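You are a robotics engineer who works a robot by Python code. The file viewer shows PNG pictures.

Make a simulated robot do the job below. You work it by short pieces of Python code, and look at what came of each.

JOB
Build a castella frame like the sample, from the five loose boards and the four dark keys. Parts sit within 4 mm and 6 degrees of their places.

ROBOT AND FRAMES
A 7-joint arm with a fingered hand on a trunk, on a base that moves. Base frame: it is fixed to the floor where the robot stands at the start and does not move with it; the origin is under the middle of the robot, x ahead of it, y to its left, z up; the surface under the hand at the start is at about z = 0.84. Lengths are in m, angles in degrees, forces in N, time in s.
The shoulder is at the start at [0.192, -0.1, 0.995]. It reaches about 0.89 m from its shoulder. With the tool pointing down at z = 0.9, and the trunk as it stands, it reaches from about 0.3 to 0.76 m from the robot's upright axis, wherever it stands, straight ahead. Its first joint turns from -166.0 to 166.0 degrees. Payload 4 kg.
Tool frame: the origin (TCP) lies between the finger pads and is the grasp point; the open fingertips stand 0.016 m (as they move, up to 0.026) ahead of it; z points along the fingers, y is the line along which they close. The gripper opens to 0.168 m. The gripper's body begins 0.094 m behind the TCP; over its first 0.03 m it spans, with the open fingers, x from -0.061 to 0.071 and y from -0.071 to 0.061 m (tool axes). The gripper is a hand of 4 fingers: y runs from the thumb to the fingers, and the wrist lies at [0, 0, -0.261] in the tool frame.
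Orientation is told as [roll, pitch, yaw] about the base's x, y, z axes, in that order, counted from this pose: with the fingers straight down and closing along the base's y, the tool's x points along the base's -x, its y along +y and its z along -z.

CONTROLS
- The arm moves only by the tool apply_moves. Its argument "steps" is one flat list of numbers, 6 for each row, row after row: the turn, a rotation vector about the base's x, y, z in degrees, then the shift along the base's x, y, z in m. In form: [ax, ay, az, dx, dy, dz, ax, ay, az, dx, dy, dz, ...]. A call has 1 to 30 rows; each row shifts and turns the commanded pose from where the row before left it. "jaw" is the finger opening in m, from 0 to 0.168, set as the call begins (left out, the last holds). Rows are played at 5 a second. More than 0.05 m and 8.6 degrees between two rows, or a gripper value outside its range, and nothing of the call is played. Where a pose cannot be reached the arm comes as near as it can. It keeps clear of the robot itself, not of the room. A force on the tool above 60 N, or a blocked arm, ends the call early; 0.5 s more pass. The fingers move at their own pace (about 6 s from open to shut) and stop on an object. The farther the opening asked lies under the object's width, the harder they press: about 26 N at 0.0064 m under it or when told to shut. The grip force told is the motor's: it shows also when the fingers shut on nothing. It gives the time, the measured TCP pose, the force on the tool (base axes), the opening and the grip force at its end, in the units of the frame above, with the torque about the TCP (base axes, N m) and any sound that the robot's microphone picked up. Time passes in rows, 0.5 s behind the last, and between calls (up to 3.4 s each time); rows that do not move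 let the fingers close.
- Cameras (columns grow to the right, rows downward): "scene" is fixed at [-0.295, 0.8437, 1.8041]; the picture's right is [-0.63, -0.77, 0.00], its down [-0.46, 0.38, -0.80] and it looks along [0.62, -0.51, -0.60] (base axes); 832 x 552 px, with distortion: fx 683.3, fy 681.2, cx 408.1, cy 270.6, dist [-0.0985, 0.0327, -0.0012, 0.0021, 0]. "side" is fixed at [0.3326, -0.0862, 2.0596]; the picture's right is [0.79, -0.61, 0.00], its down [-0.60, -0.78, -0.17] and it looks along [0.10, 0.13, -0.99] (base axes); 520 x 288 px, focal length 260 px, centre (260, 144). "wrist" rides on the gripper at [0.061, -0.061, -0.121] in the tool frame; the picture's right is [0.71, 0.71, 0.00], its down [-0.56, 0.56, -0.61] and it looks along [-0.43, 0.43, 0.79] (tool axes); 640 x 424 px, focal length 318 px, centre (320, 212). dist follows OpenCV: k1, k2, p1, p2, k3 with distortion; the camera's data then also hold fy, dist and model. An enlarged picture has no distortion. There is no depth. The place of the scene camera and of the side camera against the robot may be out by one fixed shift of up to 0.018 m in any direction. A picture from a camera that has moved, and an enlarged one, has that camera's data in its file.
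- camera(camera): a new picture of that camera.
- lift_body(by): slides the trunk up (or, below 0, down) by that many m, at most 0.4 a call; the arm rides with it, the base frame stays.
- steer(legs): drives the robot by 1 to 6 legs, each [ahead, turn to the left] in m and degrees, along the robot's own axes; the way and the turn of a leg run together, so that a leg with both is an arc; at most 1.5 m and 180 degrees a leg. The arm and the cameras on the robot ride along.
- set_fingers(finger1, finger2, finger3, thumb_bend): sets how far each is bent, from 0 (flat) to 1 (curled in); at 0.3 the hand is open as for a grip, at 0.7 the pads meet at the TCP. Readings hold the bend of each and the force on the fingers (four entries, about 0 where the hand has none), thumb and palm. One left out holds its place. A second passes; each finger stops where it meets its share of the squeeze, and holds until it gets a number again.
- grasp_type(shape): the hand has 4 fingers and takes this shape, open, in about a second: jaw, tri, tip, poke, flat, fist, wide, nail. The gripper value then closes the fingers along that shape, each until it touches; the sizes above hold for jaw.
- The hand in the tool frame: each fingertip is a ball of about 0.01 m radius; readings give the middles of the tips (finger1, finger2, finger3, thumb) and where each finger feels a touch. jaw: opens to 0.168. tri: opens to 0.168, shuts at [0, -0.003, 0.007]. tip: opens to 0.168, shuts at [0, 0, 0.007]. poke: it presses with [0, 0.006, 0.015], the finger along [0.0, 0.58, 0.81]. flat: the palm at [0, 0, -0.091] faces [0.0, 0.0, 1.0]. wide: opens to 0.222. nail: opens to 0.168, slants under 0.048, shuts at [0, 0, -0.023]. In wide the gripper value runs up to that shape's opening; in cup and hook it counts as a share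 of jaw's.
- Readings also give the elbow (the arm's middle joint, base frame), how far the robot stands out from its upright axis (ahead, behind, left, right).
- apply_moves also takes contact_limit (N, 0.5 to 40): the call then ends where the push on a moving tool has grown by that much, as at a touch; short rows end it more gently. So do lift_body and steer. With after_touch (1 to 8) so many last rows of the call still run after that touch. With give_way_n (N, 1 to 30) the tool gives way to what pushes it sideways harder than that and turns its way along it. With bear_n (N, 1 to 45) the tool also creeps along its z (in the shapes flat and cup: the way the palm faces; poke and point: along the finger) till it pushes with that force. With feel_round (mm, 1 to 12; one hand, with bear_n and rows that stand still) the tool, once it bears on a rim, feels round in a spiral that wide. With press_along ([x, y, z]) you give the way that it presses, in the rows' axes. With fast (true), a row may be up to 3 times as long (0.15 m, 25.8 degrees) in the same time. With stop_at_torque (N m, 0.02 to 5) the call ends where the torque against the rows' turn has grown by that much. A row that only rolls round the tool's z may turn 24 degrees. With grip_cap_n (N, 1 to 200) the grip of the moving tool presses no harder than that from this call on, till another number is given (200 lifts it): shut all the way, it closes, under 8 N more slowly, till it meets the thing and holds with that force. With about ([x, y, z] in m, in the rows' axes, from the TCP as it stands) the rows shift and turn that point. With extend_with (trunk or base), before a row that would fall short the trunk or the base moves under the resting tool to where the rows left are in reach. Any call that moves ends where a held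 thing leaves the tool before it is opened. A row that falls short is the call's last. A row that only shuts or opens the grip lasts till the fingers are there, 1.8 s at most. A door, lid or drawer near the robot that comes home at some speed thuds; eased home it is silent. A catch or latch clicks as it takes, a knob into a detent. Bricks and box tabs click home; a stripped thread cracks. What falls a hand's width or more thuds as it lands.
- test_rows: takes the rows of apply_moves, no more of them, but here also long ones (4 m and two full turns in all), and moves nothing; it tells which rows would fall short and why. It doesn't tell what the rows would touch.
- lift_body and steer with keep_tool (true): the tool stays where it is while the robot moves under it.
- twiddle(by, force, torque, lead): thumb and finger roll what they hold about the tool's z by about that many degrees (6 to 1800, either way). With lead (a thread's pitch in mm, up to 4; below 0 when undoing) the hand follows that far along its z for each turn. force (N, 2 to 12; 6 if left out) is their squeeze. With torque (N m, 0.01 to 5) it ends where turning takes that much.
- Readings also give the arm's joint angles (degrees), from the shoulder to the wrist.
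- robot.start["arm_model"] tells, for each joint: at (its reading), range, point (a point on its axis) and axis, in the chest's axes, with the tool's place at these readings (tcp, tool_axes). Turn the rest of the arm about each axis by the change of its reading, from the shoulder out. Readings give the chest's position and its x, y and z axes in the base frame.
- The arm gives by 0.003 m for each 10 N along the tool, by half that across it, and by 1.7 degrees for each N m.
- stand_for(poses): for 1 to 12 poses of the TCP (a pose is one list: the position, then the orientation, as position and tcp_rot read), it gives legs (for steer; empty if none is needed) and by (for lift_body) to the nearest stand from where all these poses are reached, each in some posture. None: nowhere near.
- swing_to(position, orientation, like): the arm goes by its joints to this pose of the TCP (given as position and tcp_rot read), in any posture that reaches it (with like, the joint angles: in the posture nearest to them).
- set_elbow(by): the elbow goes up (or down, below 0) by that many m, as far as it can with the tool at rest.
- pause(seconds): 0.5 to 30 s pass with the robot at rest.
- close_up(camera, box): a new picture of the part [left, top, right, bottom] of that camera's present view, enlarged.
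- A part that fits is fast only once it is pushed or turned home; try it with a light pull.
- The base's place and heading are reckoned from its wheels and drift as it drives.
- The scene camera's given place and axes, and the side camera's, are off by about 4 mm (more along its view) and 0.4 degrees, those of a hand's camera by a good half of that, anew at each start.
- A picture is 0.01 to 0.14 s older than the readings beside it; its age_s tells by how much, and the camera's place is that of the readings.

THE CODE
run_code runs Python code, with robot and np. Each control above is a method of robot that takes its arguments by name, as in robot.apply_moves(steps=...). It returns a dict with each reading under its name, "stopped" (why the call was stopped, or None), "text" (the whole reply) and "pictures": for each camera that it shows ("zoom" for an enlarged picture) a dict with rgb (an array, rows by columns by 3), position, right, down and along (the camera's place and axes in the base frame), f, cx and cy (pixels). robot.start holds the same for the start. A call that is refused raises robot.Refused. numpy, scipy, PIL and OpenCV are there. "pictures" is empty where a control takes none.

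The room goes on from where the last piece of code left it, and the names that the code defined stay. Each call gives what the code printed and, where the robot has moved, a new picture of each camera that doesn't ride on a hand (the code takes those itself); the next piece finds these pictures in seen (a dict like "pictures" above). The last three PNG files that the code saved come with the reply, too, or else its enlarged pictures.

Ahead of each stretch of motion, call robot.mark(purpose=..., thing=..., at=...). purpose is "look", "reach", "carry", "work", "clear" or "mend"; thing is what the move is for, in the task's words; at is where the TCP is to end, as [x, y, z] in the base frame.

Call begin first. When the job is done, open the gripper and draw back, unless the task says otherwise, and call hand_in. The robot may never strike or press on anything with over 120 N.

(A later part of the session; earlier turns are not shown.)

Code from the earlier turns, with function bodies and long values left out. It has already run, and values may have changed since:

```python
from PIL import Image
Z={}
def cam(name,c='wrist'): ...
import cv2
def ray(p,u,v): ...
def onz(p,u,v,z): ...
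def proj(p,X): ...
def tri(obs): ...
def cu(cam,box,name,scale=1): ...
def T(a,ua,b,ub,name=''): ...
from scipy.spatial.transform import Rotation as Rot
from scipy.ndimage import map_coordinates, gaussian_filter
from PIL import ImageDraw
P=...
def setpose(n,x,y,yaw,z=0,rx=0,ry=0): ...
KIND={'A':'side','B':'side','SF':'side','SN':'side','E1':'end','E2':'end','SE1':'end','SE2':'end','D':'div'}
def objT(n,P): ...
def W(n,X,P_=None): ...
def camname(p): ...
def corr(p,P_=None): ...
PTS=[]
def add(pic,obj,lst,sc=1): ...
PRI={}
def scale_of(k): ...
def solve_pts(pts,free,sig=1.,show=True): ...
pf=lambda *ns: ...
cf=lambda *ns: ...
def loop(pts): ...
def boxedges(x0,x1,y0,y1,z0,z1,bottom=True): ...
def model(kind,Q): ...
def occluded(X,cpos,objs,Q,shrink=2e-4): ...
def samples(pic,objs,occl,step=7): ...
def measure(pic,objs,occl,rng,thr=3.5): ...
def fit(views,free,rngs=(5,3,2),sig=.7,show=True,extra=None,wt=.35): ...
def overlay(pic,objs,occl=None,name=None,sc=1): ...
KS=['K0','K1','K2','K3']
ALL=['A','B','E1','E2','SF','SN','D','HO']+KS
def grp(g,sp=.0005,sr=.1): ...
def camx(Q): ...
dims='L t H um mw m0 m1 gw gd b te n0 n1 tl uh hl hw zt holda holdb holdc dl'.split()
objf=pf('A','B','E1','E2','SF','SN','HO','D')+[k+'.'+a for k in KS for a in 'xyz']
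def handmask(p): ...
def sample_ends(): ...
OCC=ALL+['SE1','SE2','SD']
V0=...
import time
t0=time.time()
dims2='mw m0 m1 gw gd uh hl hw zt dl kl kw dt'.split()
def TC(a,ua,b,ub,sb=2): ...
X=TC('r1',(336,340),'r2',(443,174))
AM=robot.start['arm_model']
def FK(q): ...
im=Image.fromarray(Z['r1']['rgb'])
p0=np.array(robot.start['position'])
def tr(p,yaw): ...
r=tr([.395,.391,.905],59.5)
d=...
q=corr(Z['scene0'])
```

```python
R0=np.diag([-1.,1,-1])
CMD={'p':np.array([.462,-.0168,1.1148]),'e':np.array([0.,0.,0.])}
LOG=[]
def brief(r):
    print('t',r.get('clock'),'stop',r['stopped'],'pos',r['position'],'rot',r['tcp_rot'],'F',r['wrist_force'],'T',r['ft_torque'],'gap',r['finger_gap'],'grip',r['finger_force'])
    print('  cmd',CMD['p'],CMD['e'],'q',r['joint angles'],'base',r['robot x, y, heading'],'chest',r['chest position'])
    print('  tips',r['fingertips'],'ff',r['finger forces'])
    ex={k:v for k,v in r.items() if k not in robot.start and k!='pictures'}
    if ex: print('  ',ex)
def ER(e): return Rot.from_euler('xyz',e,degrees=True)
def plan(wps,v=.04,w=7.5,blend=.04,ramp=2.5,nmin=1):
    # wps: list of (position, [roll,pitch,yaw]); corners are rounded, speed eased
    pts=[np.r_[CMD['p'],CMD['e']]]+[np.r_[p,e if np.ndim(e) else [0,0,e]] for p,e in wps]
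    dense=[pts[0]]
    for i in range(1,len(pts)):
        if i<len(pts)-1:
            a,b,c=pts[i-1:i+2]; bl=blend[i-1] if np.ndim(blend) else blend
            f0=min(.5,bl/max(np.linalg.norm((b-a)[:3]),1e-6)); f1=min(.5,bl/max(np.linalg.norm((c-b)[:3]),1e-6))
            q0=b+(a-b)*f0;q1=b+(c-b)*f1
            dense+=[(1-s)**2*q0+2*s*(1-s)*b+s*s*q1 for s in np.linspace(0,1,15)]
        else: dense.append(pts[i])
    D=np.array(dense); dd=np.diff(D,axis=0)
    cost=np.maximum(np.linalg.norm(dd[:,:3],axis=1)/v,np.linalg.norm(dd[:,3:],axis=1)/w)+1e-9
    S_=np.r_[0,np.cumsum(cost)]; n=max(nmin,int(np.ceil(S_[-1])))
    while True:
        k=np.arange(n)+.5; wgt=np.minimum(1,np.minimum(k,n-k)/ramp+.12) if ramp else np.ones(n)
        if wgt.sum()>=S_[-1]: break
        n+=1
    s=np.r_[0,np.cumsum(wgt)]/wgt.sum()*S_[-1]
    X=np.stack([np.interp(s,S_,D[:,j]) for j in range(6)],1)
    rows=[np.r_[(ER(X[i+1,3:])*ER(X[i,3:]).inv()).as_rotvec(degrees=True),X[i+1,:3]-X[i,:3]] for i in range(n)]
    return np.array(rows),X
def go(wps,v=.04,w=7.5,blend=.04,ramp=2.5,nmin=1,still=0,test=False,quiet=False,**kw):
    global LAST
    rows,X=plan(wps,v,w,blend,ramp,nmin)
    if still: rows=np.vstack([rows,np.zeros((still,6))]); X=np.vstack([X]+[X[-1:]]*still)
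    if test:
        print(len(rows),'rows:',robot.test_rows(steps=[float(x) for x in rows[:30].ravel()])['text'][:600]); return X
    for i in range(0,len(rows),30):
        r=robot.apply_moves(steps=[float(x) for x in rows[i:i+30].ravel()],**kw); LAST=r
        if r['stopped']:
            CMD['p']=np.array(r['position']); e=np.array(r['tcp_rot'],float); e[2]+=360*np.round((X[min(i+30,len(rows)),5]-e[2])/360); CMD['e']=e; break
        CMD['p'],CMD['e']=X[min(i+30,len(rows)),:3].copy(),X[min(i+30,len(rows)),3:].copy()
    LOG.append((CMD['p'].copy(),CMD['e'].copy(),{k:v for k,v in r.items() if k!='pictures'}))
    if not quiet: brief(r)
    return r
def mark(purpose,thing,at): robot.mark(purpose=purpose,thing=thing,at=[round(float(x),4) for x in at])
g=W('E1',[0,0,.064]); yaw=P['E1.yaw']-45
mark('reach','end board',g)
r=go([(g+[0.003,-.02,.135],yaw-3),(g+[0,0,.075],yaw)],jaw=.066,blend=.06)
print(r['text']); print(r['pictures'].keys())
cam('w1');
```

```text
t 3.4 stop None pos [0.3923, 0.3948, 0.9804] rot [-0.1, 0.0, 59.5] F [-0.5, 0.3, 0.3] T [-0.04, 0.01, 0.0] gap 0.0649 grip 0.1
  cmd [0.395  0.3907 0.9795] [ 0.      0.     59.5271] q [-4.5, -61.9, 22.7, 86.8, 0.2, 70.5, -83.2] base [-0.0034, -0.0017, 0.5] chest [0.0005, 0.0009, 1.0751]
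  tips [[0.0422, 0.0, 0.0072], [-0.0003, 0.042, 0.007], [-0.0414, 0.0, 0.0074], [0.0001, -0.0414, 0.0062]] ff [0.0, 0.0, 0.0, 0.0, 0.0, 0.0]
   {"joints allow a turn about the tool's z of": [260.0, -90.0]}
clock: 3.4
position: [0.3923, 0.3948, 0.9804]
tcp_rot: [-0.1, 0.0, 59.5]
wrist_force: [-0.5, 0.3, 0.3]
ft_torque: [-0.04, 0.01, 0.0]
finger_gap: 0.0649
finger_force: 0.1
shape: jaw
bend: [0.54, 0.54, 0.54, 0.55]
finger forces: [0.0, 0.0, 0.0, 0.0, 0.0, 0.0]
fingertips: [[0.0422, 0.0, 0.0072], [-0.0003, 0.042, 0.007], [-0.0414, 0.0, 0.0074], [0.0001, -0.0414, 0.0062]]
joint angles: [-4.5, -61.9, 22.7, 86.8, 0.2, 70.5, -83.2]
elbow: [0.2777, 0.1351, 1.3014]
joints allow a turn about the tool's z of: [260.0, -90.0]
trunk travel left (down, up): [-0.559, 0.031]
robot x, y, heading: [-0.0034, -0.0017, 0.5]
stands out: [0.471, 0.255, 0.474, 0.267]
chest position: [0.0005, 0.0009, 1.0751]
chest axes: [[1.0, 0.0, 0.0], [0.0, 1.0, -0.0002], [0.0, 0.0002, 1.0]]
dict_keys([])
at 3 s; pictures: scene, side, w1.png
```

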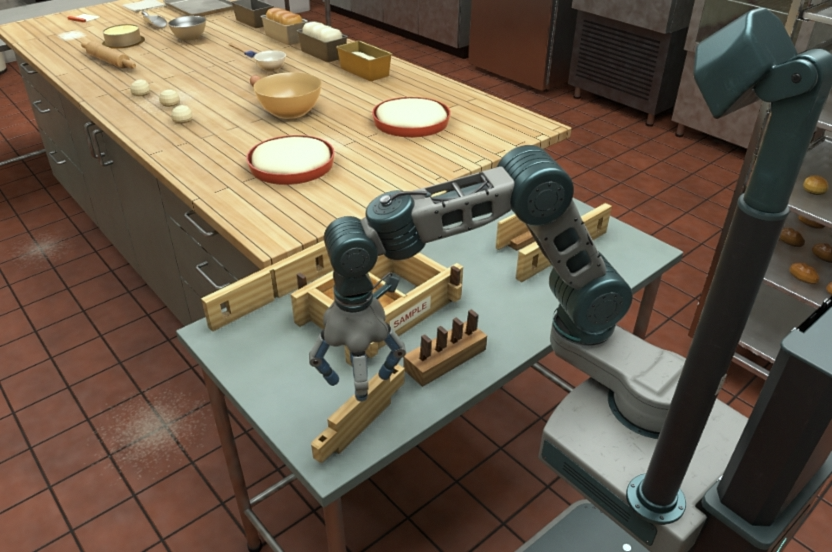

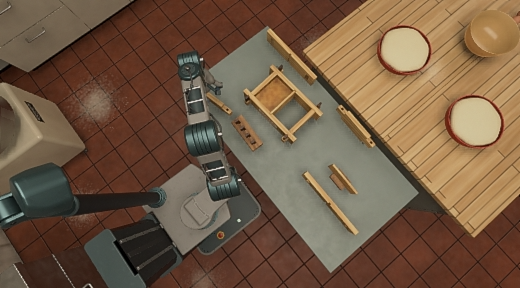

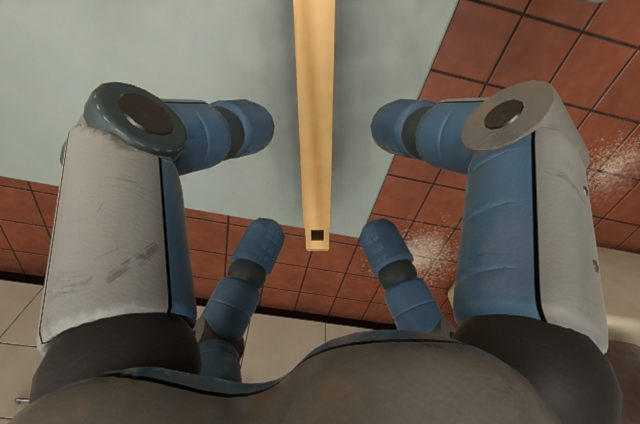

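```python
r=robot.camera(camera='wrist'); print(r['text'])
def tool_from_pic(p):
    Rc=np.stack([p['right'],p['down'],p['along']],1); U,_,Vt=np.linalg.svd(Rc); Rc=U@Vt
    R=Rc@RCT.T; return np.array(p['position'])-R@PCT,R
al=np.arctan2(.6156,.788); s_=np.sqrt(.5)
p=Z['w0']; Rt=ER(robot.start['tcp_rot']).as_matrix()@R0
print(Rt.T@(p['position']-np.array(robot.start['position'])), Rt.T@np.stack([p['right'],p['down'],p['along']],1))
p=Z['w1']; print({k:v for k,v in p.items() if k!='rgb'})
Rt=ER(LAST['tcp_rot']).as_matrix()@R0
print(Rt.T@(p['position']-np.array(LAST['position'])), Rt.T@np.stack([p['right'],p['down'],p['along']],1))
overlay('w1',['E1'],sc=2)
cu('scene',[300,340,410,420],'h1');
```

```text
taken
[ 0.0603 -0.0601 -0.1208] [[ 0.7055 -0.5599 -0.4348]
 [ 0.7088  0.5557  0.4344]
 [-0.0017 -0.6146  0.7888]]
{'position': array([0.4129, 0.3114, 1.1   ]), 'right': array([-0.9681, -0.2507,  0.0001]), 'down': array([-0.1979,  0.7647,  0.6133]), 'along': array([-0.1538,  0.5937, -0.7899]), 'f': 317.5, 'cx': 320.0, 'cy': 212.0, 'age_s': 0.021}
[ 0.0614 -0.0603 -0.1195] [[ 0.7074 -0.5584 -0.4335]
 [ 0.7069  0.5576  0.4352]
 [-0.0013 -0.6143  0.7891]]
at 3 s; pictures: w1_o.png, h1.png
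```

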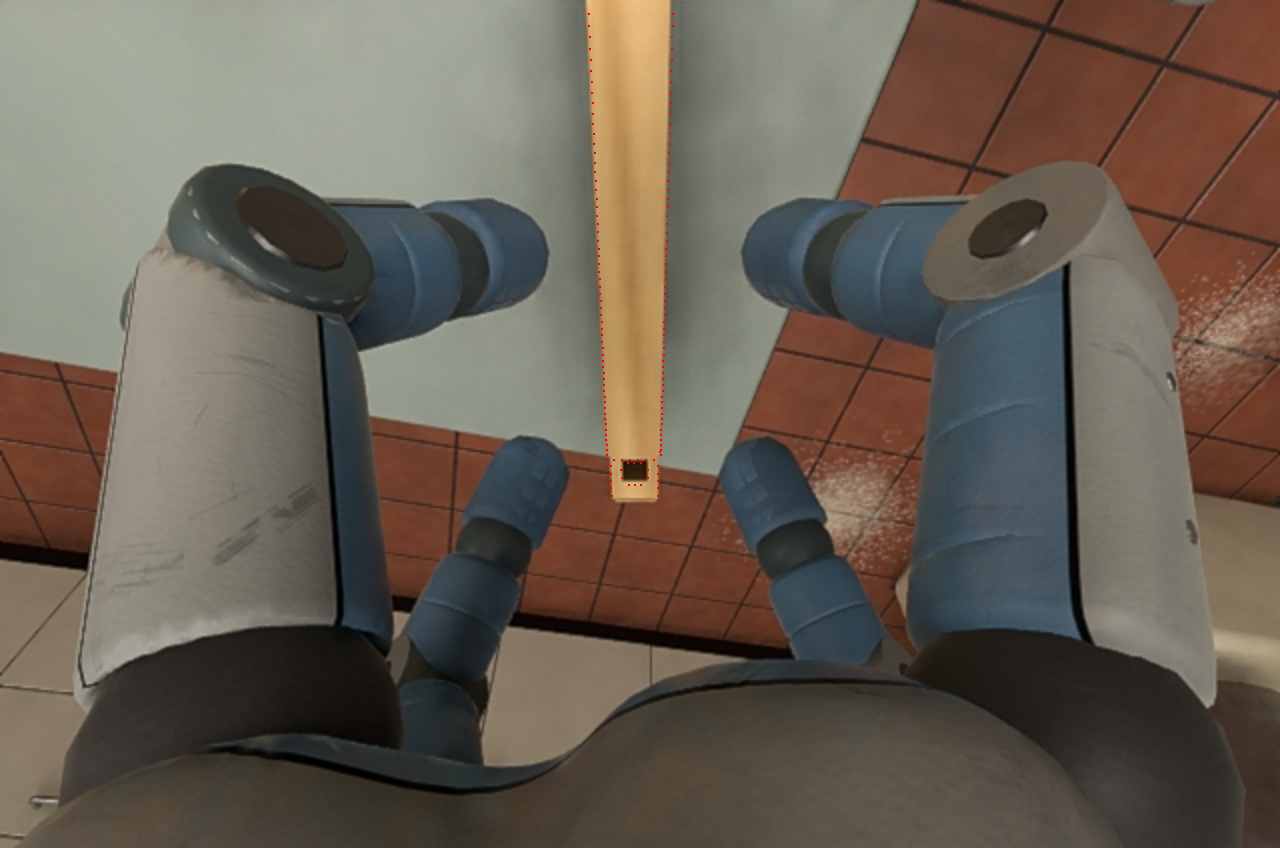

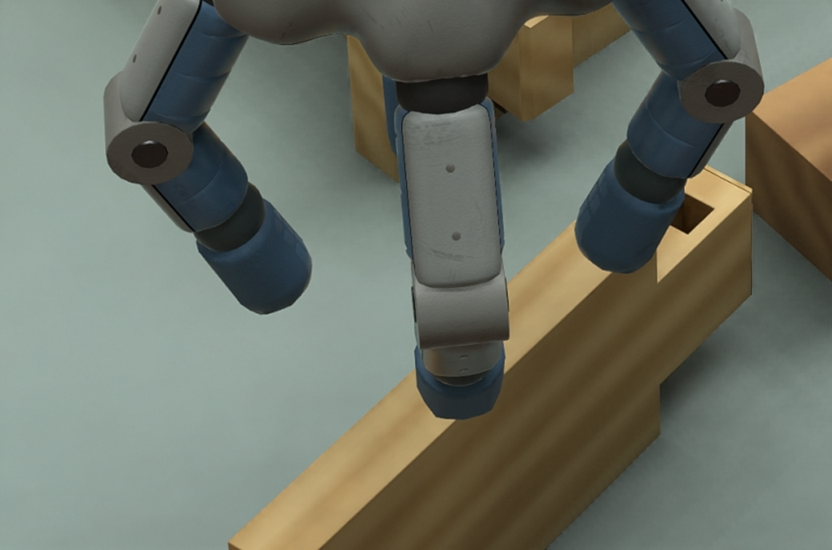

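```python
sa,ca=.6145,.7889
RCT=np.array([[s_,s_,0],[-ca*s_,ca*s_,-sa],[-sa*s_,sa*s_,ca]]).T; U,_,Vt=np.linalg.svd(RCT); RCT=U@Vt
PCT=np.array([.0608,-.0608,-.1208])
def toolcam(): return dict(position=PCT,right=RCT[:,0],down=RCT[:,1],along=RCT[:,2],f=317.5,cx=320,cy=212)
def camx(Q):
    c=corr(toolcam(),Q); uv=proj(c,[[.021,-.021,.007],[-.021,.021,.007]])
    return [(Q['scene.'+a]-Q['side.'+a])/.005 for a in 'xyz']+[(uv[0,0]-322.6)/.4,(uv[1,0]-322.1)/.4]
grp('g1'); Z['w1']['grp']=['g1']
cu('wrist',[250,150,390,270],'w1a')['grp']=['g1']; cu('wrist',[230,0,400,130],'w1b')['grp']=['g1']
cu('scene',[485,195,620,290],'s7'); cu('side',[235,60,335,130],'t9')
V0+=[('w1a',['E1'],OCC),('w1b',['E1'],OCC),('s7',['B','D'],OCC),('t9',['SF','SN'],OCC)]
dims2='mw m0 m1 gw gd uh hl hw zt dl kl kw dt'.split()
fit([('w1',['E1'],OCC)],cf('g1'),rngs=(4,3))
fit(V0,dims2+objf+['D.rx']+cf('scene','side','wrist','g0','g1'),extra=camx,rngs=(5,3,2)); sample_ends()
def tcp_of(pic):
    # TCP in the model's frame, from a fitted wrist picture
    Q=dict(P); c=corr(Z[pic]); ct=corr(toolcam())
    Rc=np.stack([c['right'],c['down'],c['along']],1); Rt=np.stack([ct['right'],ct['down'],ct['along']],1)
    R=Rc@Rt.T; return c['position']-R@ct['position'],R
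def eul(R): return Rot.from_matrix(R@R0).as_euler('xyz',degrees=True)
a,b=tcp_of('w1'); print(a,eul(b)); a,b=tool_from_pic(Z['w1']); print(a,eul(b))
overlay('w1a',['E1']); overlay('s7',['B','D'])
```

```text
n 81 med px 0.29
g1.x=-0.4(0.3), g1.y=-0.1(0.5), g1.z=0.1(0.5), g1.rx=0.00(0.09), g1.ry=0.04(0.09), g1.rz=-0.02(0.09)
n 5454 med px 0.14
mw=21.1(0.1), m0=19.3(0.1), m1=60.8(0.1), gw=11.3(0.2), gd=6.3(0.3), uh=100.5(0.1), hl=12.4(0.1), hw=11.1(0.1), zt=839.5(2.0), dl=80.2(0.5), kl=21.4(0.1), kw=9.3(0.1), dt=10.2(0.3), A.x=825.6(0.6), A.y=324.4(1.5), A.yaw=93.46(0.11), B.x=524.9(1.2), B.y=-318.2(1.2), B.yaw=91.52(0.11), E1.x=395.9(0.6), E1.y=391.2(1.0), E1.yaw=104.51(0.11), E2.x=845.5(0.9), E2.y=-129.9(1.6), E2.yaw=89.97(0.13), SF.x=727.4(0.6), SF.y=170.0(1.4), SF.yaw=95.80(0.12), SN.x=558.2(0.5), SN.y=152.4(1.2), SN.yaw=-84.17(0.12), HO.x=429.6(0.5), HO.y=156.5(1.0), HO.yaw=89.33(0.12), D.x=644.6(1.2), D.y=-285.4(1.4), D.yaw=90.36(0.19), K0.x=421.3(0.6), K0.y=216.6(1.1), K0.z=99.5(0.3), K1.x=420.6(0.5), K1.y=176.8(1.0), K1.z=99.7(0.2), K2.x=420.4(0.6), K2.y=136.7(1.0), K2.z=99.8(0.2), K3.x=419.8(0.6), K3.y=96.7(1.0), K3.z=99.7(0.3), D.rx=0.06(0.30), scene.x=-5.0(1.3), scene.y=7.0(1.4), scene.z=5.1(2.1), scene.rx=0.20(0.03), scene.ry=-0.07(0.09), scene.rz=-0.24(0.07), side.x=-6.1(1.9), side.y=2.0(2.3), side.z=4.0(2.2), side.rx=-0.02(0.10), side.ry=-0.24(0.10), side.rz=0.13(0.11), wrist.x=-0.8(0.3), wrist.y=0.2(1.5), wrist.z=0.5(1.7), wrist.rx=0.09(0.11), wrist.ry=-0.11(0.11), wrist.rz=0.03(0.11), g0.x=0.2(0.5), g0.y=0.4(0.5), g0.z=-0.4(0.4), g0.rx=0.01(0.08), g0.ry=-0.01(0.09), g0.rz=0.07(0.08), g1.x=-0.1(0.5), g1.y=-0.4(0.5), g1.z=0.4(0.4), g1.rx=-0.04(0.09), g1.ry=0.01(0.10), g1.rz=-0.08(0.08)
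[0.3913 0.394  0.9794] [-0.0665  0.1038 59.434 ]
[0.3914 0.3945 0.9791] [-0.0588  0.0676 59.5165]
at 3 s; pictures: t9.png, w1a_o.png, s7_o.png
```

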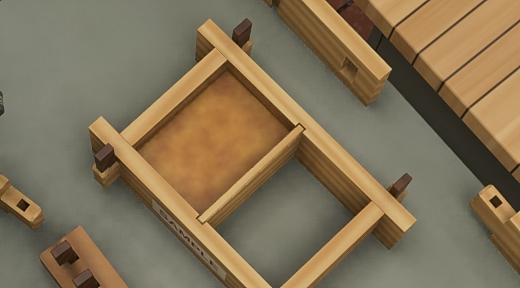

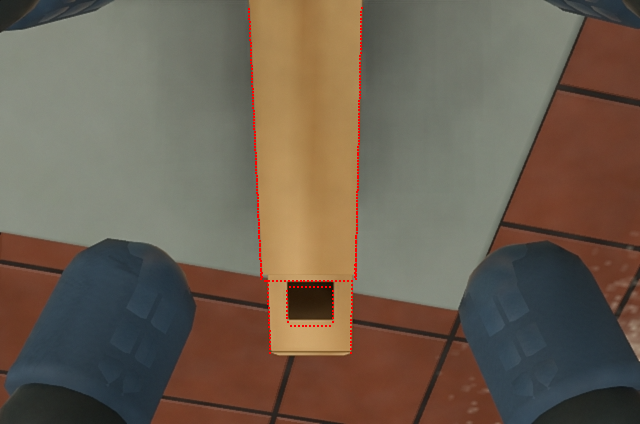

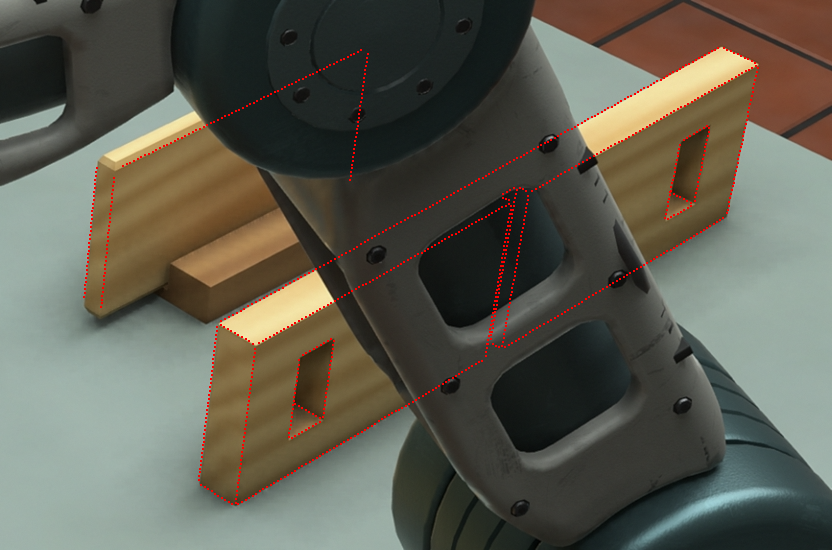

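```python
P['g1.y']-=.0022; P['g1.x']+=.0006
fit(V0,dims2+objf+['D.rx']+cf('scene','side','wrist','g0','g1'),extra=camx,rngs=(4,3,2),sig=1.2); sample_ends()
a,b=tcp_of('w1'); print(a,eul(b))
overlay('w1a',['E1'])
```

```text
n 5477 med px 0.14
mw=21.1(0.2), m0=19.3(0.2), m1=60.8(0.2), gw=11.3(0.4), gd=6.3(0.5), uh=100.5(0.1), hl=12.4(0.2), hw=11.1(0.2), zt=839.5(2.1), dl=80.4(0.9), kl=21.4(0.2), kw=9.3(0.2), dt=10.2(0.5), A.x=826.1(0.7), A.y=324.1(1.6), A.yaw=93.50(0.12), B.x=525.7(1.3), B.y=-318.6(1.3), B.yaw=91.56(0.12), E1.x=396.3(0.6), E1.y=390.7(1.1), E1.yaw=104.56(0.12), E2.x=846.3(1.1), E2.y=-130.1(1.7), E2.yaw=90.01(0.16), SF.x=728.0(0.7), SF.y=169.7(1.5), SF.yaw=95.85(0.15), SN.x=558.8(0.6), SN.y=152.0(1.3), SN.yaw=-84.14(0.13), HO.x=430.2(0.6), HO.y=156.1(1.1), HO.yaw=89.36(0.14), D.x=645.4(1.5), D.y=-285.9(1.6), D.yaw=90.38(0.28), K0.x=421.8(0.6), K0.y=216.2(1.2), K0.z=99.5(0.4), K1.x=421.2(0.6), K1.y=176.3(1.1), K1.z=99.7(0.3), K2.x=420.8(0.6), K2.y=136.3(1.1), K2.z=99.8(0.4), K3.x=420.3(0.7), K3.y=96.3(1.1), K3.z=99.7(0.4), D.rx=0.07(0.50), scene.x=-5.1(1.5), scene.y=6.0(1.6), scene.z=4.8(2.3), scene.rx=0.21(0.04), scene.ry=-0.10(0.10), scene.rz=-0.25(0.07), side.x=-5.9(2.6), side.y=2.7(2.9), side.z=4.1(2.5), side.rx=-0.06(0.13), side.ry=-0.19(0.13), side.rz=0.09(0.12), wrist.x=-0.8(0.4), wrist.y=0.7(1.5), wrist.z=0.8(1.7), wrist.rx=0.07(0.12), wrist.ry=-0.13(0.13), wrist.rz=-0.03(0.11), g0.x=0.1(0.5), g0.y=-0.0(0.5), g0.z=-0.3(0.5), g0.rx=-0.05(0.08), g0.ry=0.01(0.09), g0.rz=0.04(0.08), g1.x=-0.1(0.5), g1.y=-0.0(0.5), g1.z=0.3(0.5), g1.rx=0.02(0.09), g1.ry=0.01(0.10), g1.rz=-0.06(0.08)
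[0.3914 0.3945 0.9794] [-0.0408  0.0559 59.4597]
at 3 s; pictures: w1a_o.png
```

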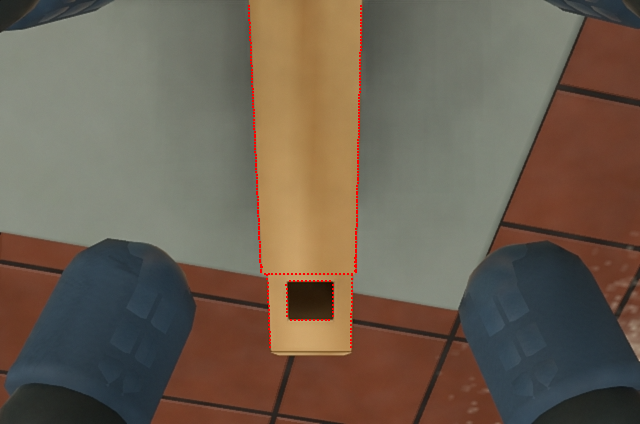

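```python
def sync(pic,rot=True):
    a,b=tcp_of(pic); e=eul(b); e[2]+=360*np.round((CMD['e'][2]-e[2])/360)
    print('sync: off by',np.round((a-CMD['p'])*1000,1),np.round(e-CMD['e'],2))
    CMD['p']=a
    if rot: CMD['e']=e
sync('w1',False)
g=W('E1',[0,0,.062]); yaw=P['E1.yaw']-45
r=go([(g+[0,0,.035],yaw),(g,yaw)],v=.025,jaw=.056)
grp('g2'); cam('w2')['grp']=['g2']
a,b=tcp_of('w2'); print(a,eul(b))
overlay('w2',['E1'],sc=2)
```

```text
sync: off by [-3.6  3.8 -0.1] [-0.04  0.06 -0.07]
t 4.9 stop None pos [0.4006, 0.3885, 0.8993] rot [-0.1, 0.0, 59.4] F [-0.5, 0.6, -0.6] T [0.0, 0.01, 0.02] gap 0.0554 grip 0.1
  cmd [0.3963 0.3907 0.9015] [ 0.      0.     59.5561] q [0.3, -66.4, 30.6, 91.3, 0.2, 58.1, -83.5] base [-0.0034, -0.0017, 0.5] chest [0.0006, 0.0008, 1.0754]
  tips [[0.038, 0.0, 0.0067], [-0.0001, 0.0388, 0.0073], [-0.0369, 0.0004, 0.007], [0.0003, -0.0376, 0.0072]] ff [0.0, 0.0, 0.1, 0.0, 0.0, 0.1]
   {"joints allow a turn about the tool's z of": [260.0, -90.0]}
[0.3993 0.3892 0.9001] [-0.046   0.0198 59.3523]
at 5 s; pictures: scene, side, w2.png, w2_o.png
```

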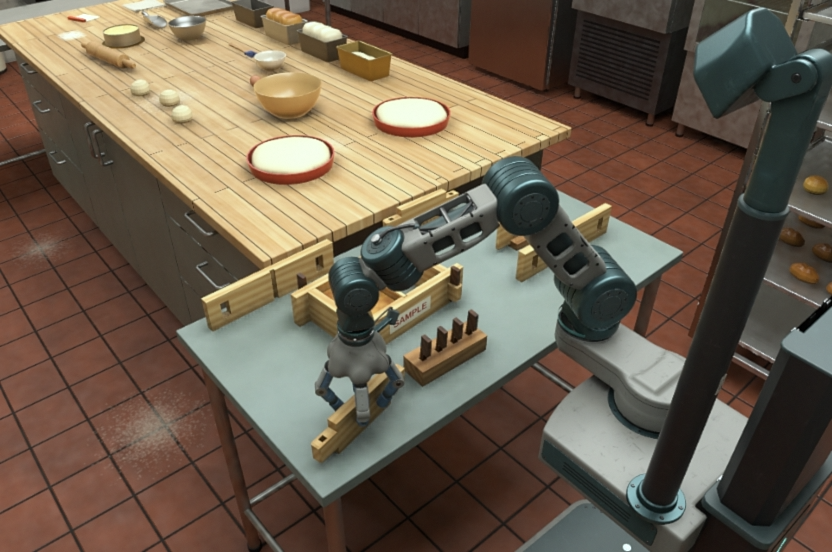

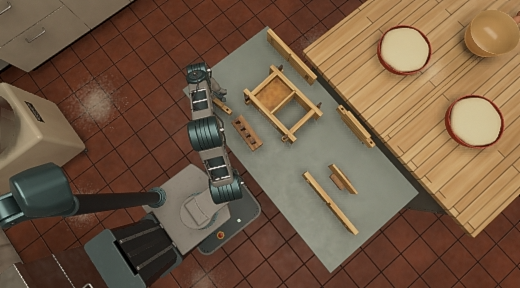

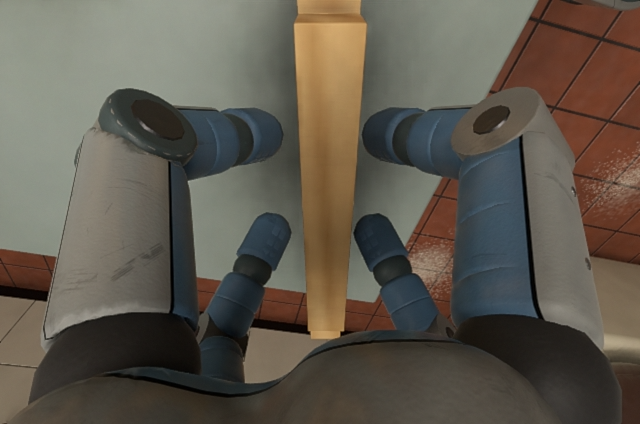

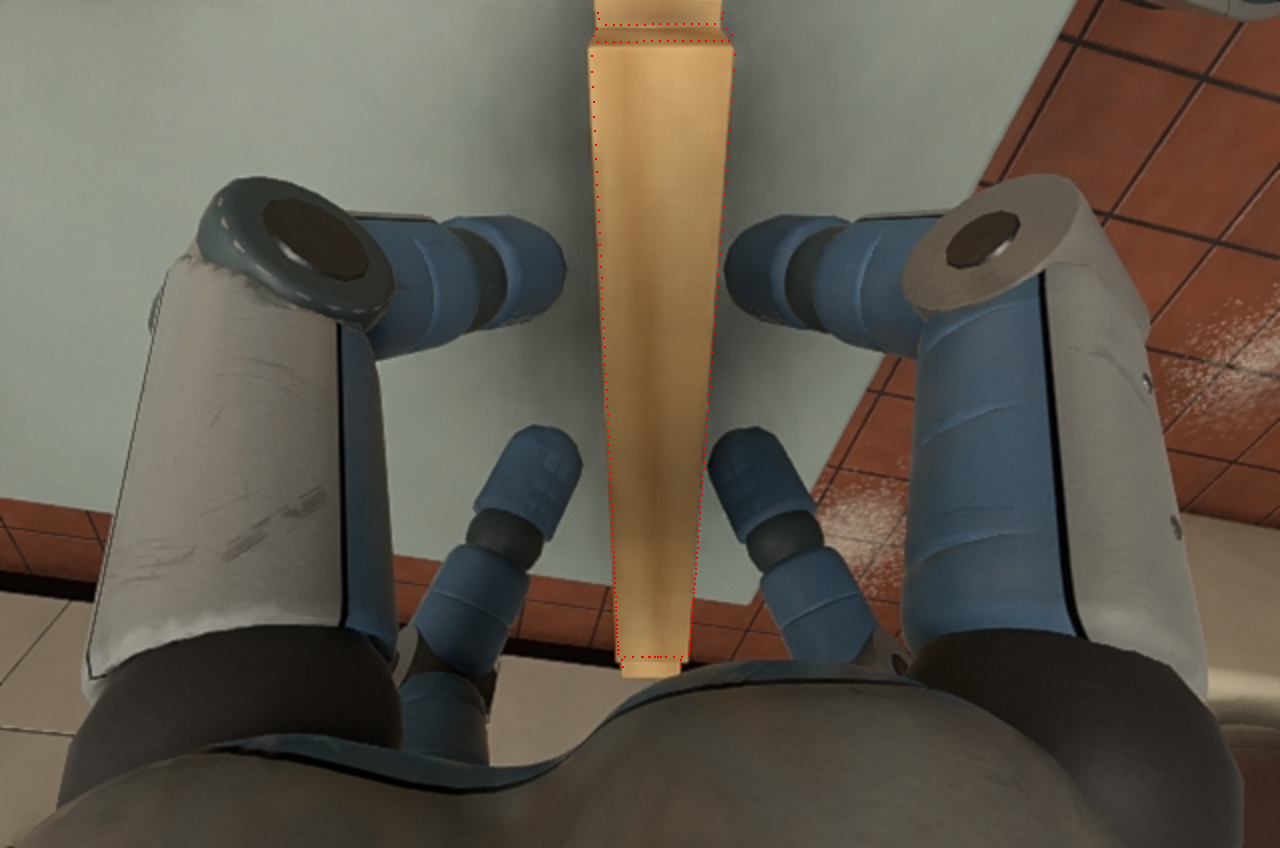

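```python
CMD['p']=CMD['p']+np.array([.0036,-.0038,.0001])
NP=[3]
def look(show=False):
    i=NP[0];NP[0]+=1; grp(f'g{i}'); r=robot.camera(camera='wrist'); p=r['pictures']['wrist']; Z[f'w{i}']=p; p['grp']=[f'g{i}']+STAND
    a,b=tcp_of(f'w{i}'); e=eul(b); e[2]+=360*np.round((CMD['e'][2]-e[2])/360)
    print(f'w{i} tcp',a,np.round(e,2),'minus cmd',np.round((a-CMD['p'])*1000,1))
    if show: Image.fromarray(p['rgb']).resize((1280,848),Image.BICUBIC).save(f'w{i}.png')
    return f'w{i}'
STAND=[]
r=go([(g+[0.0006,-.0015,0],yaw+.1)],jaw=.046,still=1)
w=look(); fit([(w,['E1'],['E1'])],cf(Z[w]['grp'][0]),rngs=(3,2),sig=1.2)
a,b=tcp_of(w); R,t=objT('E1',P); print('in board',(a-t)@R,eul(b))
overlay(w,['E1'],sc=2)
```

```text
t 5.6 stop None pos [0.3961, 0.3899, 0.901] rot [-0.1, 0.0, 59.4] F [0.1, 0.6, 0.6] T [0.0, 0.02, 0.0] gap 0.0455 grip 0.0
  cmd [0.3969 0.3892 0.9015] [ 0.      0.     59.6561] q [0.2, -66.7, 30.3, 91.6, 0.2, 58.1, -83.0] base [-0.0034, -0.0017, 0.5] chest [0.0005, 0.0009, 1.0753]
  tips [[0.0315, 0.0001, 0.0054], [0.0003, 0.0308, 0.0053], [-0.0307, 0.0007, 0.0058], [0.0, -0.0314, 0.0075]] ff [0.1, 0.0, 0.0, 0.0, 0.0, 0.0]
   {"joints allow a turn about the tool's z of": [260.0, -90.0]}
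w3 tcp [0.3954 0.3898 0.901 ] [-0.07 -0.07 59.36] minus cmd [-1.5  0.7 -0.5]
n 105 med px 0.29
g3.x=-0.3(0.2), g3.y=0.2(0.3), g3.z=-0.1(0.5), g3.rx=0.00(0.09), g3.ry=0.02(0.09), g3.rz=0.01(0.09)
in board [-0.0003  0.0013  0.0614] [-0.0581 -0.0595 59.3674]
at 6 s; pictures: scene, side, w3_o.png
```

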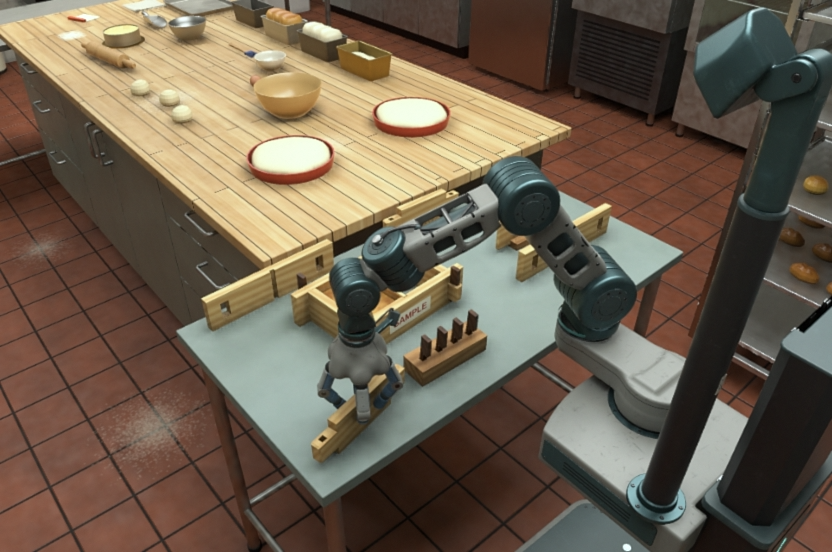

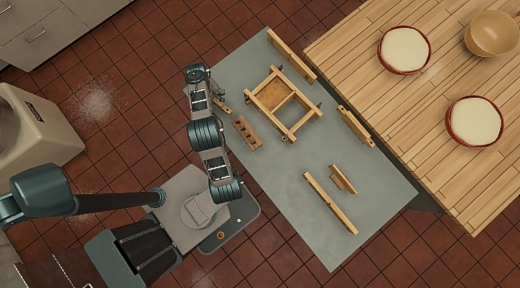

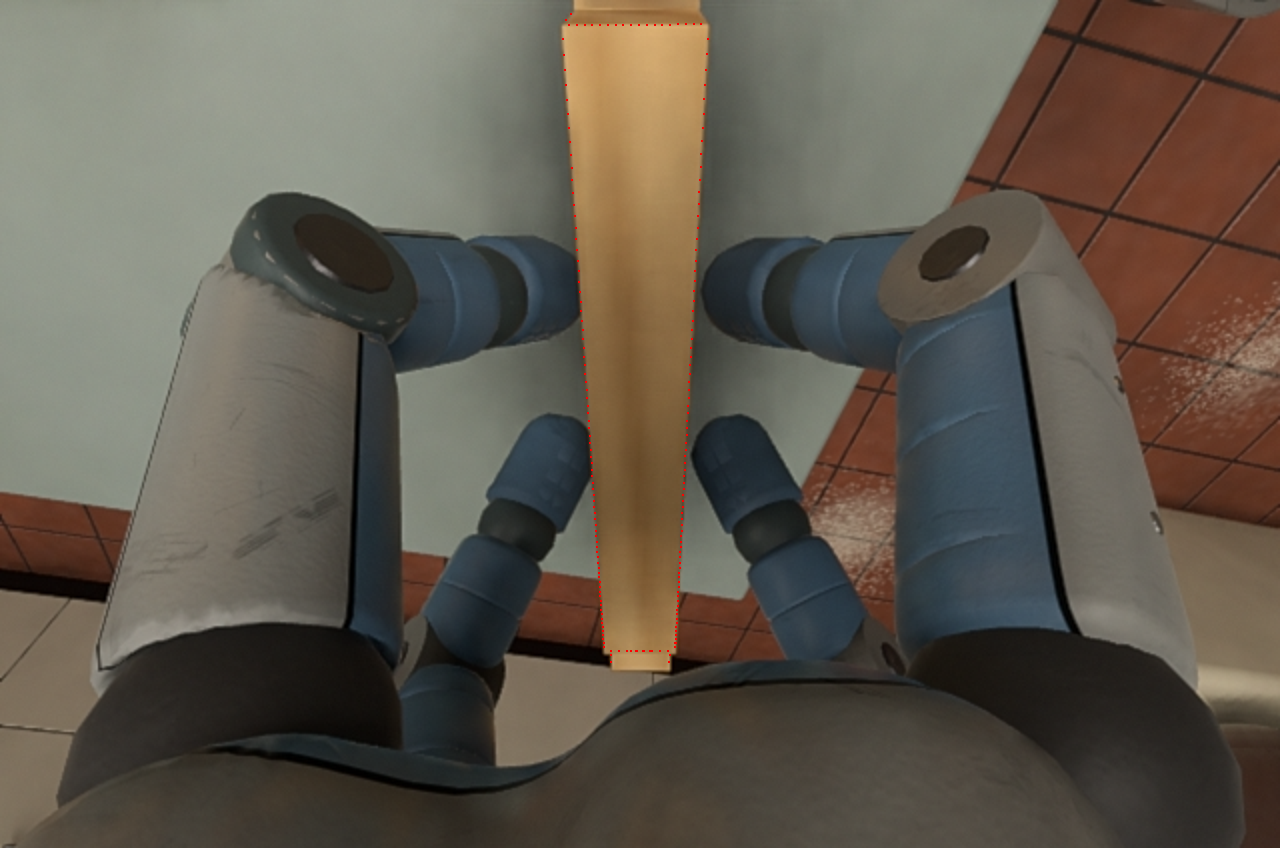

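```python
r=go([(CMD['p']+[0.0009,.0002,0],yaw+.1)],jaw=0,still=5)
w=look()
def keep(n,new):
    for a in('x','y','yaw','z','rx','ry'): P[new+'.'+a]=P[n+'.'+a]
    KIND[new]=KIND[n]
keep('E1','e1')
p6=lambda n:[n+'.'+a for a in('x','y','z','yaw','rx','ry')]
fit([(w,['e1'],['e1'])],pf('e1'),rngs=(4,2),sig=1.2)
a,b=tcp_of(w); R,t=objT('e1',P); print('in board',(a-t)@R,eul(b))
overlay(w,['e1'],sc=2)
cu('scene',[295,355,425,470],'h2'); overlay('h2',['E1'])
```

```text
t 7.8 stop None pos [0.3973, 0.3908, 0.9016] rot [-0.1, 0.0, 59.4] F [0.6, -0.3, -0.5] T [0.02, 0.01, 0.0] gap 0.0301 grip 26.3
  cmd [0.3978 0.3894 0.9015] [ 0.      0.     59.6561] q [0.1, -66.5, 30.5, 91.3, 0.2, 58.2, -83.1] base [-0.0034, -0.0017, 0.5] chest [0.0006, 0.0009, 1.0753]
  tips [[0.0228, 0.0005, 0.0065], [0.0, 0.0241, 0.0061], [-0.0214, 0.0004, 0.006], [0.0002, -0.021, 0.0063]] ff [23.8, 22.8, 21.2, 0.0, 25.3, 0.0]
   {'mean force': [0.23, -0.06, -0.18], 'touch': [[0.0205, -0.0035, 0.0067], [-0.0043, 0.0195, 0.0057], [-0.0177, 0.004, 0.0056], [0.0042, -0.0171, 0.0057]], "joints allow a turn about the tool's z of": [260.0, -90.0]}
w4 tcp [0.3961 0.3915 0.901 ] [-0.13  0.03 59.48] minus cmd [-1.7  2.1 -0.5]
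n 88 med px 0.42
e1.x=395.3(0.2), e1.y=390.4(0.3), e1.yaw=104.10(0.21)
in board [ 0.0008 -0.0011  0.0615] [-0.1271  0.0302 59.4761]
at 8 s; pictures: scene, side, w4_o.png, h2.png, h2_o.png
```

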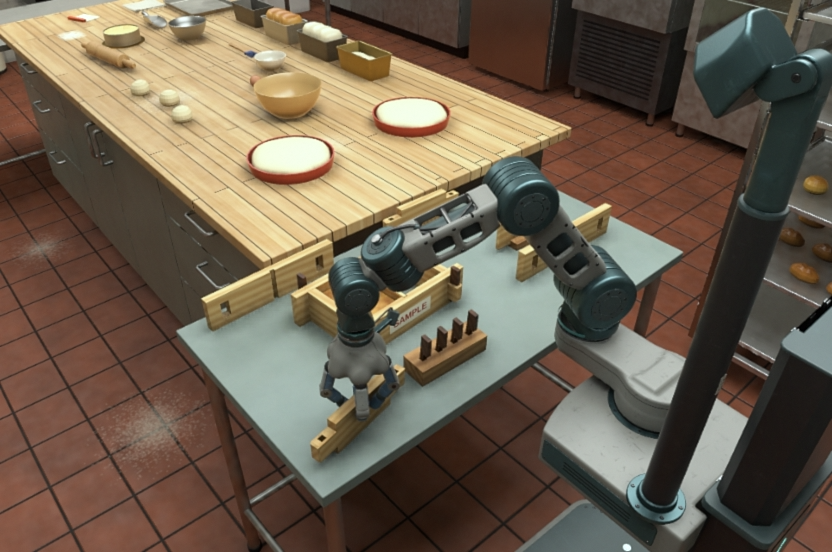

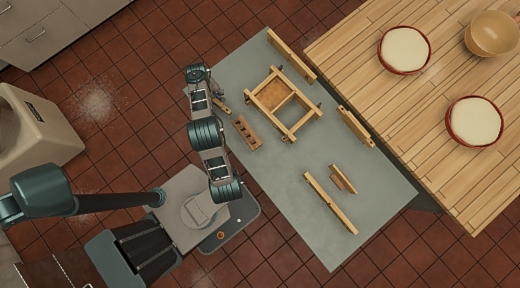

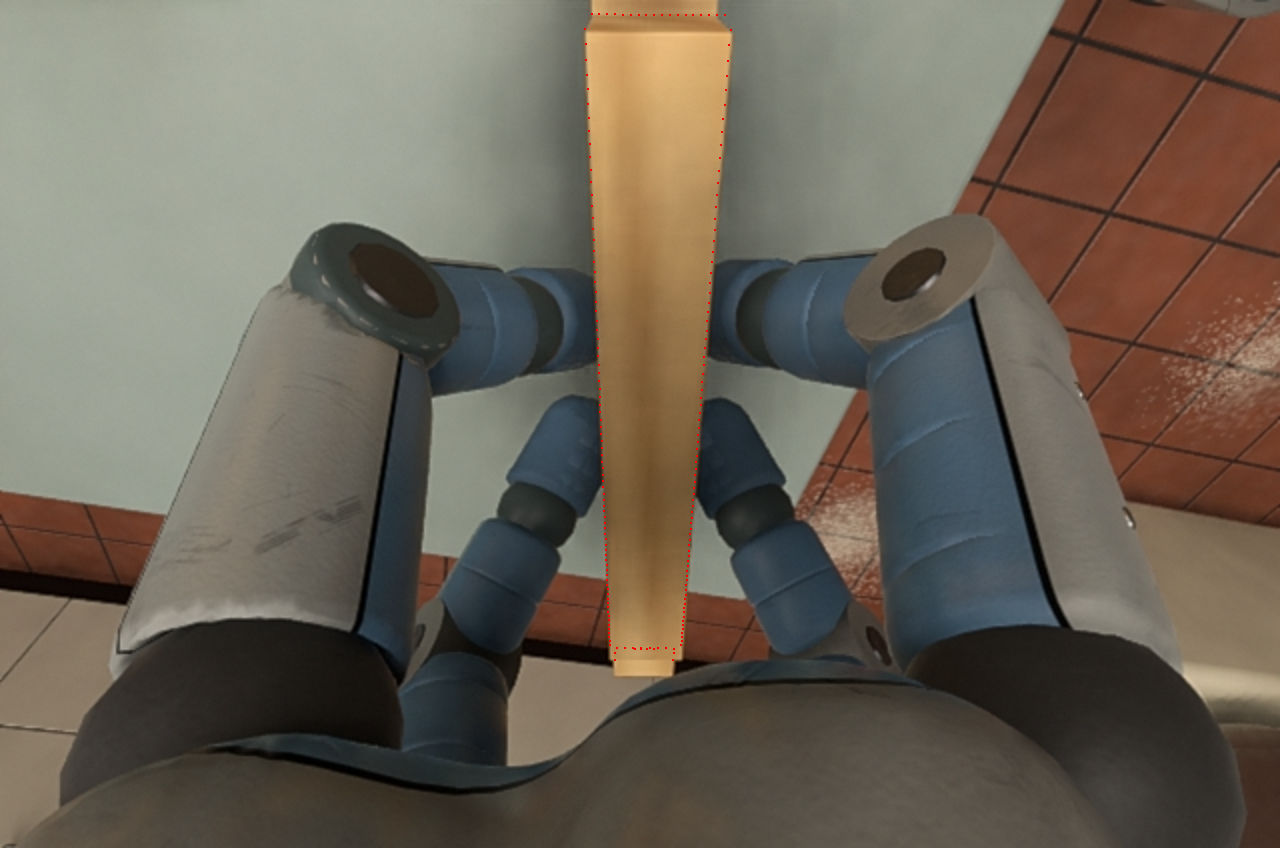

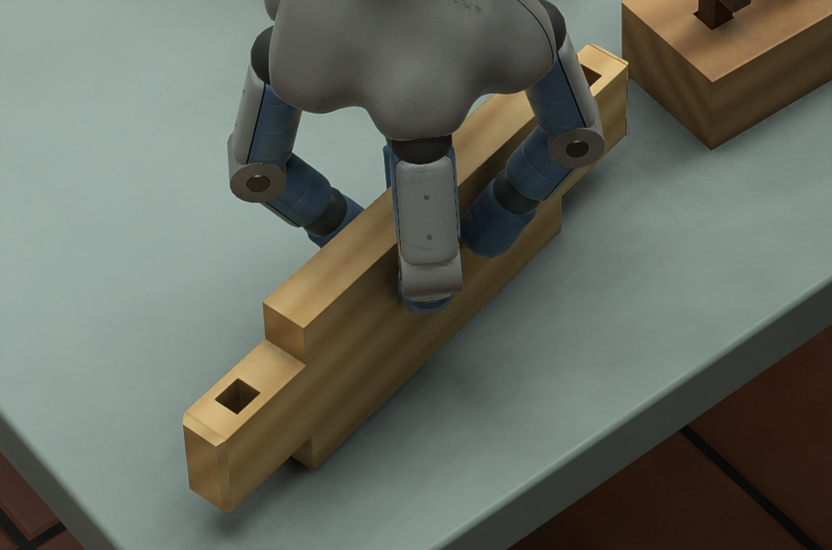

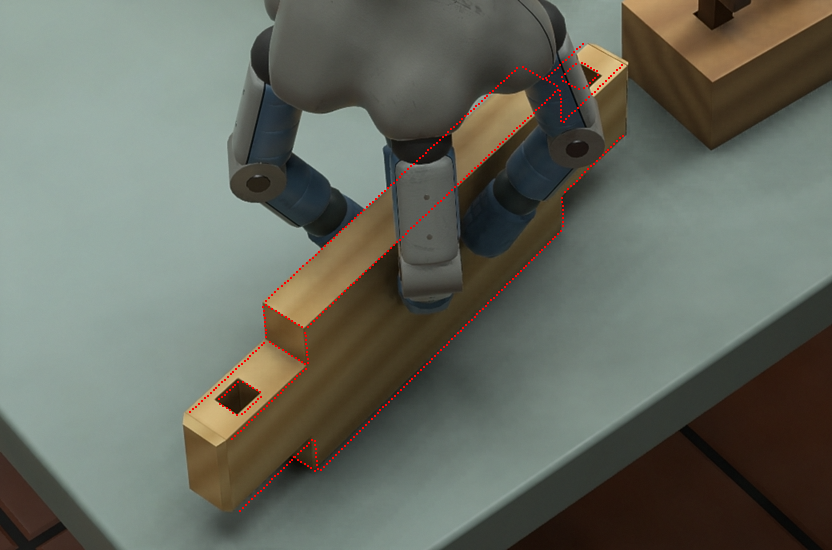

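```python
def wz(box,name,w):
    p=cu('wrist',box,name); p['grp']=Z[w]['grp']; return p
def boxof(camn,X,m=6,w=None):
    p=corr(Z[w] if camn=='wrist' else Z[camn+'0']); uv=proj(p,X); Hh,Ww=p['rgb'].shape[:2]
    return [max(0,uv[:,0].min()-m),max(0,uv[:,1].min()-m),min(Ww,uv[:,0].max()+m),min(Hh,uv[:,1].max()+m)]
def corners(*ns): return np.vstack([W(n,model(KIND[n],P)[0].reshape(-1,3)) for n in ns])
wz([270,290,380,360],'w4a',w); wz([260,0,400,90],'w4b',w)
vs=[(k,['e1'],['e1']) for k in(w,'w4a','w4b','h2')]
fit([vs[0],vs[3]],p6('e1')+cf('g4'),rngs=(8,5,3),sig=1.2,show=False)
fit(vs,p6('e1')+cf('g4'),rngs=(8,4,2))
HAND={}
def inhand(n,w):
    a,Rt=tcp_of(w); R,t=objT(n,P); HAND[n]=(Rt.T@R,Rt.T@(t-a))
    print('tcp in',n,np.round((a-t)@R*1000,1),'tool rot in obj',np.round(eul(R.T@Rt),2))
def tcp_for(n,t,yaw,near,rx=0,ry=0):
    Rh,th=HAND[n]; R=ER([rx,ry,yaw]).as_matrix(); Rt=R@Rh.T; e=eul(Rt); e[2]+=360*np.round((near-e[2])/360)
    return np.array(t)-Rt@th,e
def follow(n,w):
    a,Rt=tcp_of(w); Rh,th=HAND[n]; t=a+Rt@th; e=Rot.from_matrix(Rt@Rh).as_euler('xyz',degrees=True)
    setpose(n,t[0],t[1],e[2],t[2]-P['zt'],e[0],e[1])
inhand('e1',w)
pre,e=tcp_for('e1',W('B',[.125,.01+.12+.014,.005]),P['B.yaw']-90,-43); print(pre,e)
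up=CMD['p']+[0,0,.135]
wps=[(up,CMD['e']),([.475,.10,1.04],10),([pre[0],pre[1],1.02],e),(pre,e)]
X=go(wps,blend=[.035,.12,.05],test=True); print(X)
overlay('w4a',['e1']);overlay('w4b',['e1']);overlay('h2',['e1'])
```

```text
n 630 med px 0.19
e1.x=395.9(0.3), e1.y=392.4(0.3), e1.z=2.0(0.4), e1.yaw=104.05(0.06), e1.rx=-0.96(0.10), e1.ry=-0.36(0.09), g4.x=-0.1(0.3), g4.y=-0.6(0.2), g4.z=0.0(0.4), g4.rx=0.03(0.08), g4.ry=0.00(0.08), g4.rz=-0.05(0.06)
tcp in e1 [-1.1 -0.8 59.7] tool rot in obj [  0.32   0.94 -44.61]
[ 0.3773 -0.1984  0.9041] [  0.3221   0.9399 -43.0552]
23 rows: every row is in reach
fingertips at the last pose, as now bent (base frame): [[0.36, -0.181, 0.899], [0.394, -0.179, 0.899], [0.394, -0.212, 0.899], [0.363, -0.212, 0.898]]
[[  0.3978   0.3894   0.9015   0.       0.      59.6561]
 [  0.3978   0.3894   0.914    0.       0.      59.6561]
 [  0.3978   0.3894   0.9423   0.       0.      59.6561]
 [  0.3978   0.3894   0.9816   0.       0.      59.6561]
 [  0.3987   0.3858   1.0203   0.       0.      59.0512]
 [  0.4072   0.3539   1.0369   0.       0.      53.5769]
 [  0.4174   0.316    1.0374   0.       0.      47.0673]
 [  0.4275   0.2781   1.0378   0.       0.      40.5577]
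 [  0.4376   0.2401   1.0383   0.       0.      34.0481]
 [  0.4475   0.2021   1.0387   0.0005   0.0015  27.5236]
 [  0.4545   0.1635   1.0388   0.0064   0.0186  20.8652]
 [  0.4578   0.1244   1.0383   0.0194   0.0567  14.0794]
 [  0.4572   0.0852   1.0373   0.0395   0.1153   7.2322]
 [  0.4526   0.0463   1.0358   0.0668   0.195    0.3928]
 [  0.4442   0.008    1.0337   0.1006   0.2937  -6.3716]
 [  0.4326  -0.0295   1.0313   0.1398   0.4079 -13.0221]
 [  0.4204  -0.0667   1.0288   0.18     0.5252 -19.6442]
 [  0.4082  -0.104    1.0263   0.2202   0.6425 -26.2663]
 [  0.3961  -0.1412   1.0238   0.2604   0.7598 -32.8884]
 [  0.3842  -0.1773   1.0158   0.2994   0.8736 -39.3131]
 [  0.3777  -0.1972   0.9842   0.3209   0.9363 -42.8527]
 [  0.3773  -0.1984   0.945    0.3221   0.9399 -43.0552]
 [  0.3773  -0.1984   0.9167   0.3221   0.9399 -43.0552]
 [  0.3773  -0.1984   0.9041   0.3221   0.9399 -43.0552]]
at 8 s; pictures: scene, side, w4a_o.png, w4b_o.png, h2_o.png
```

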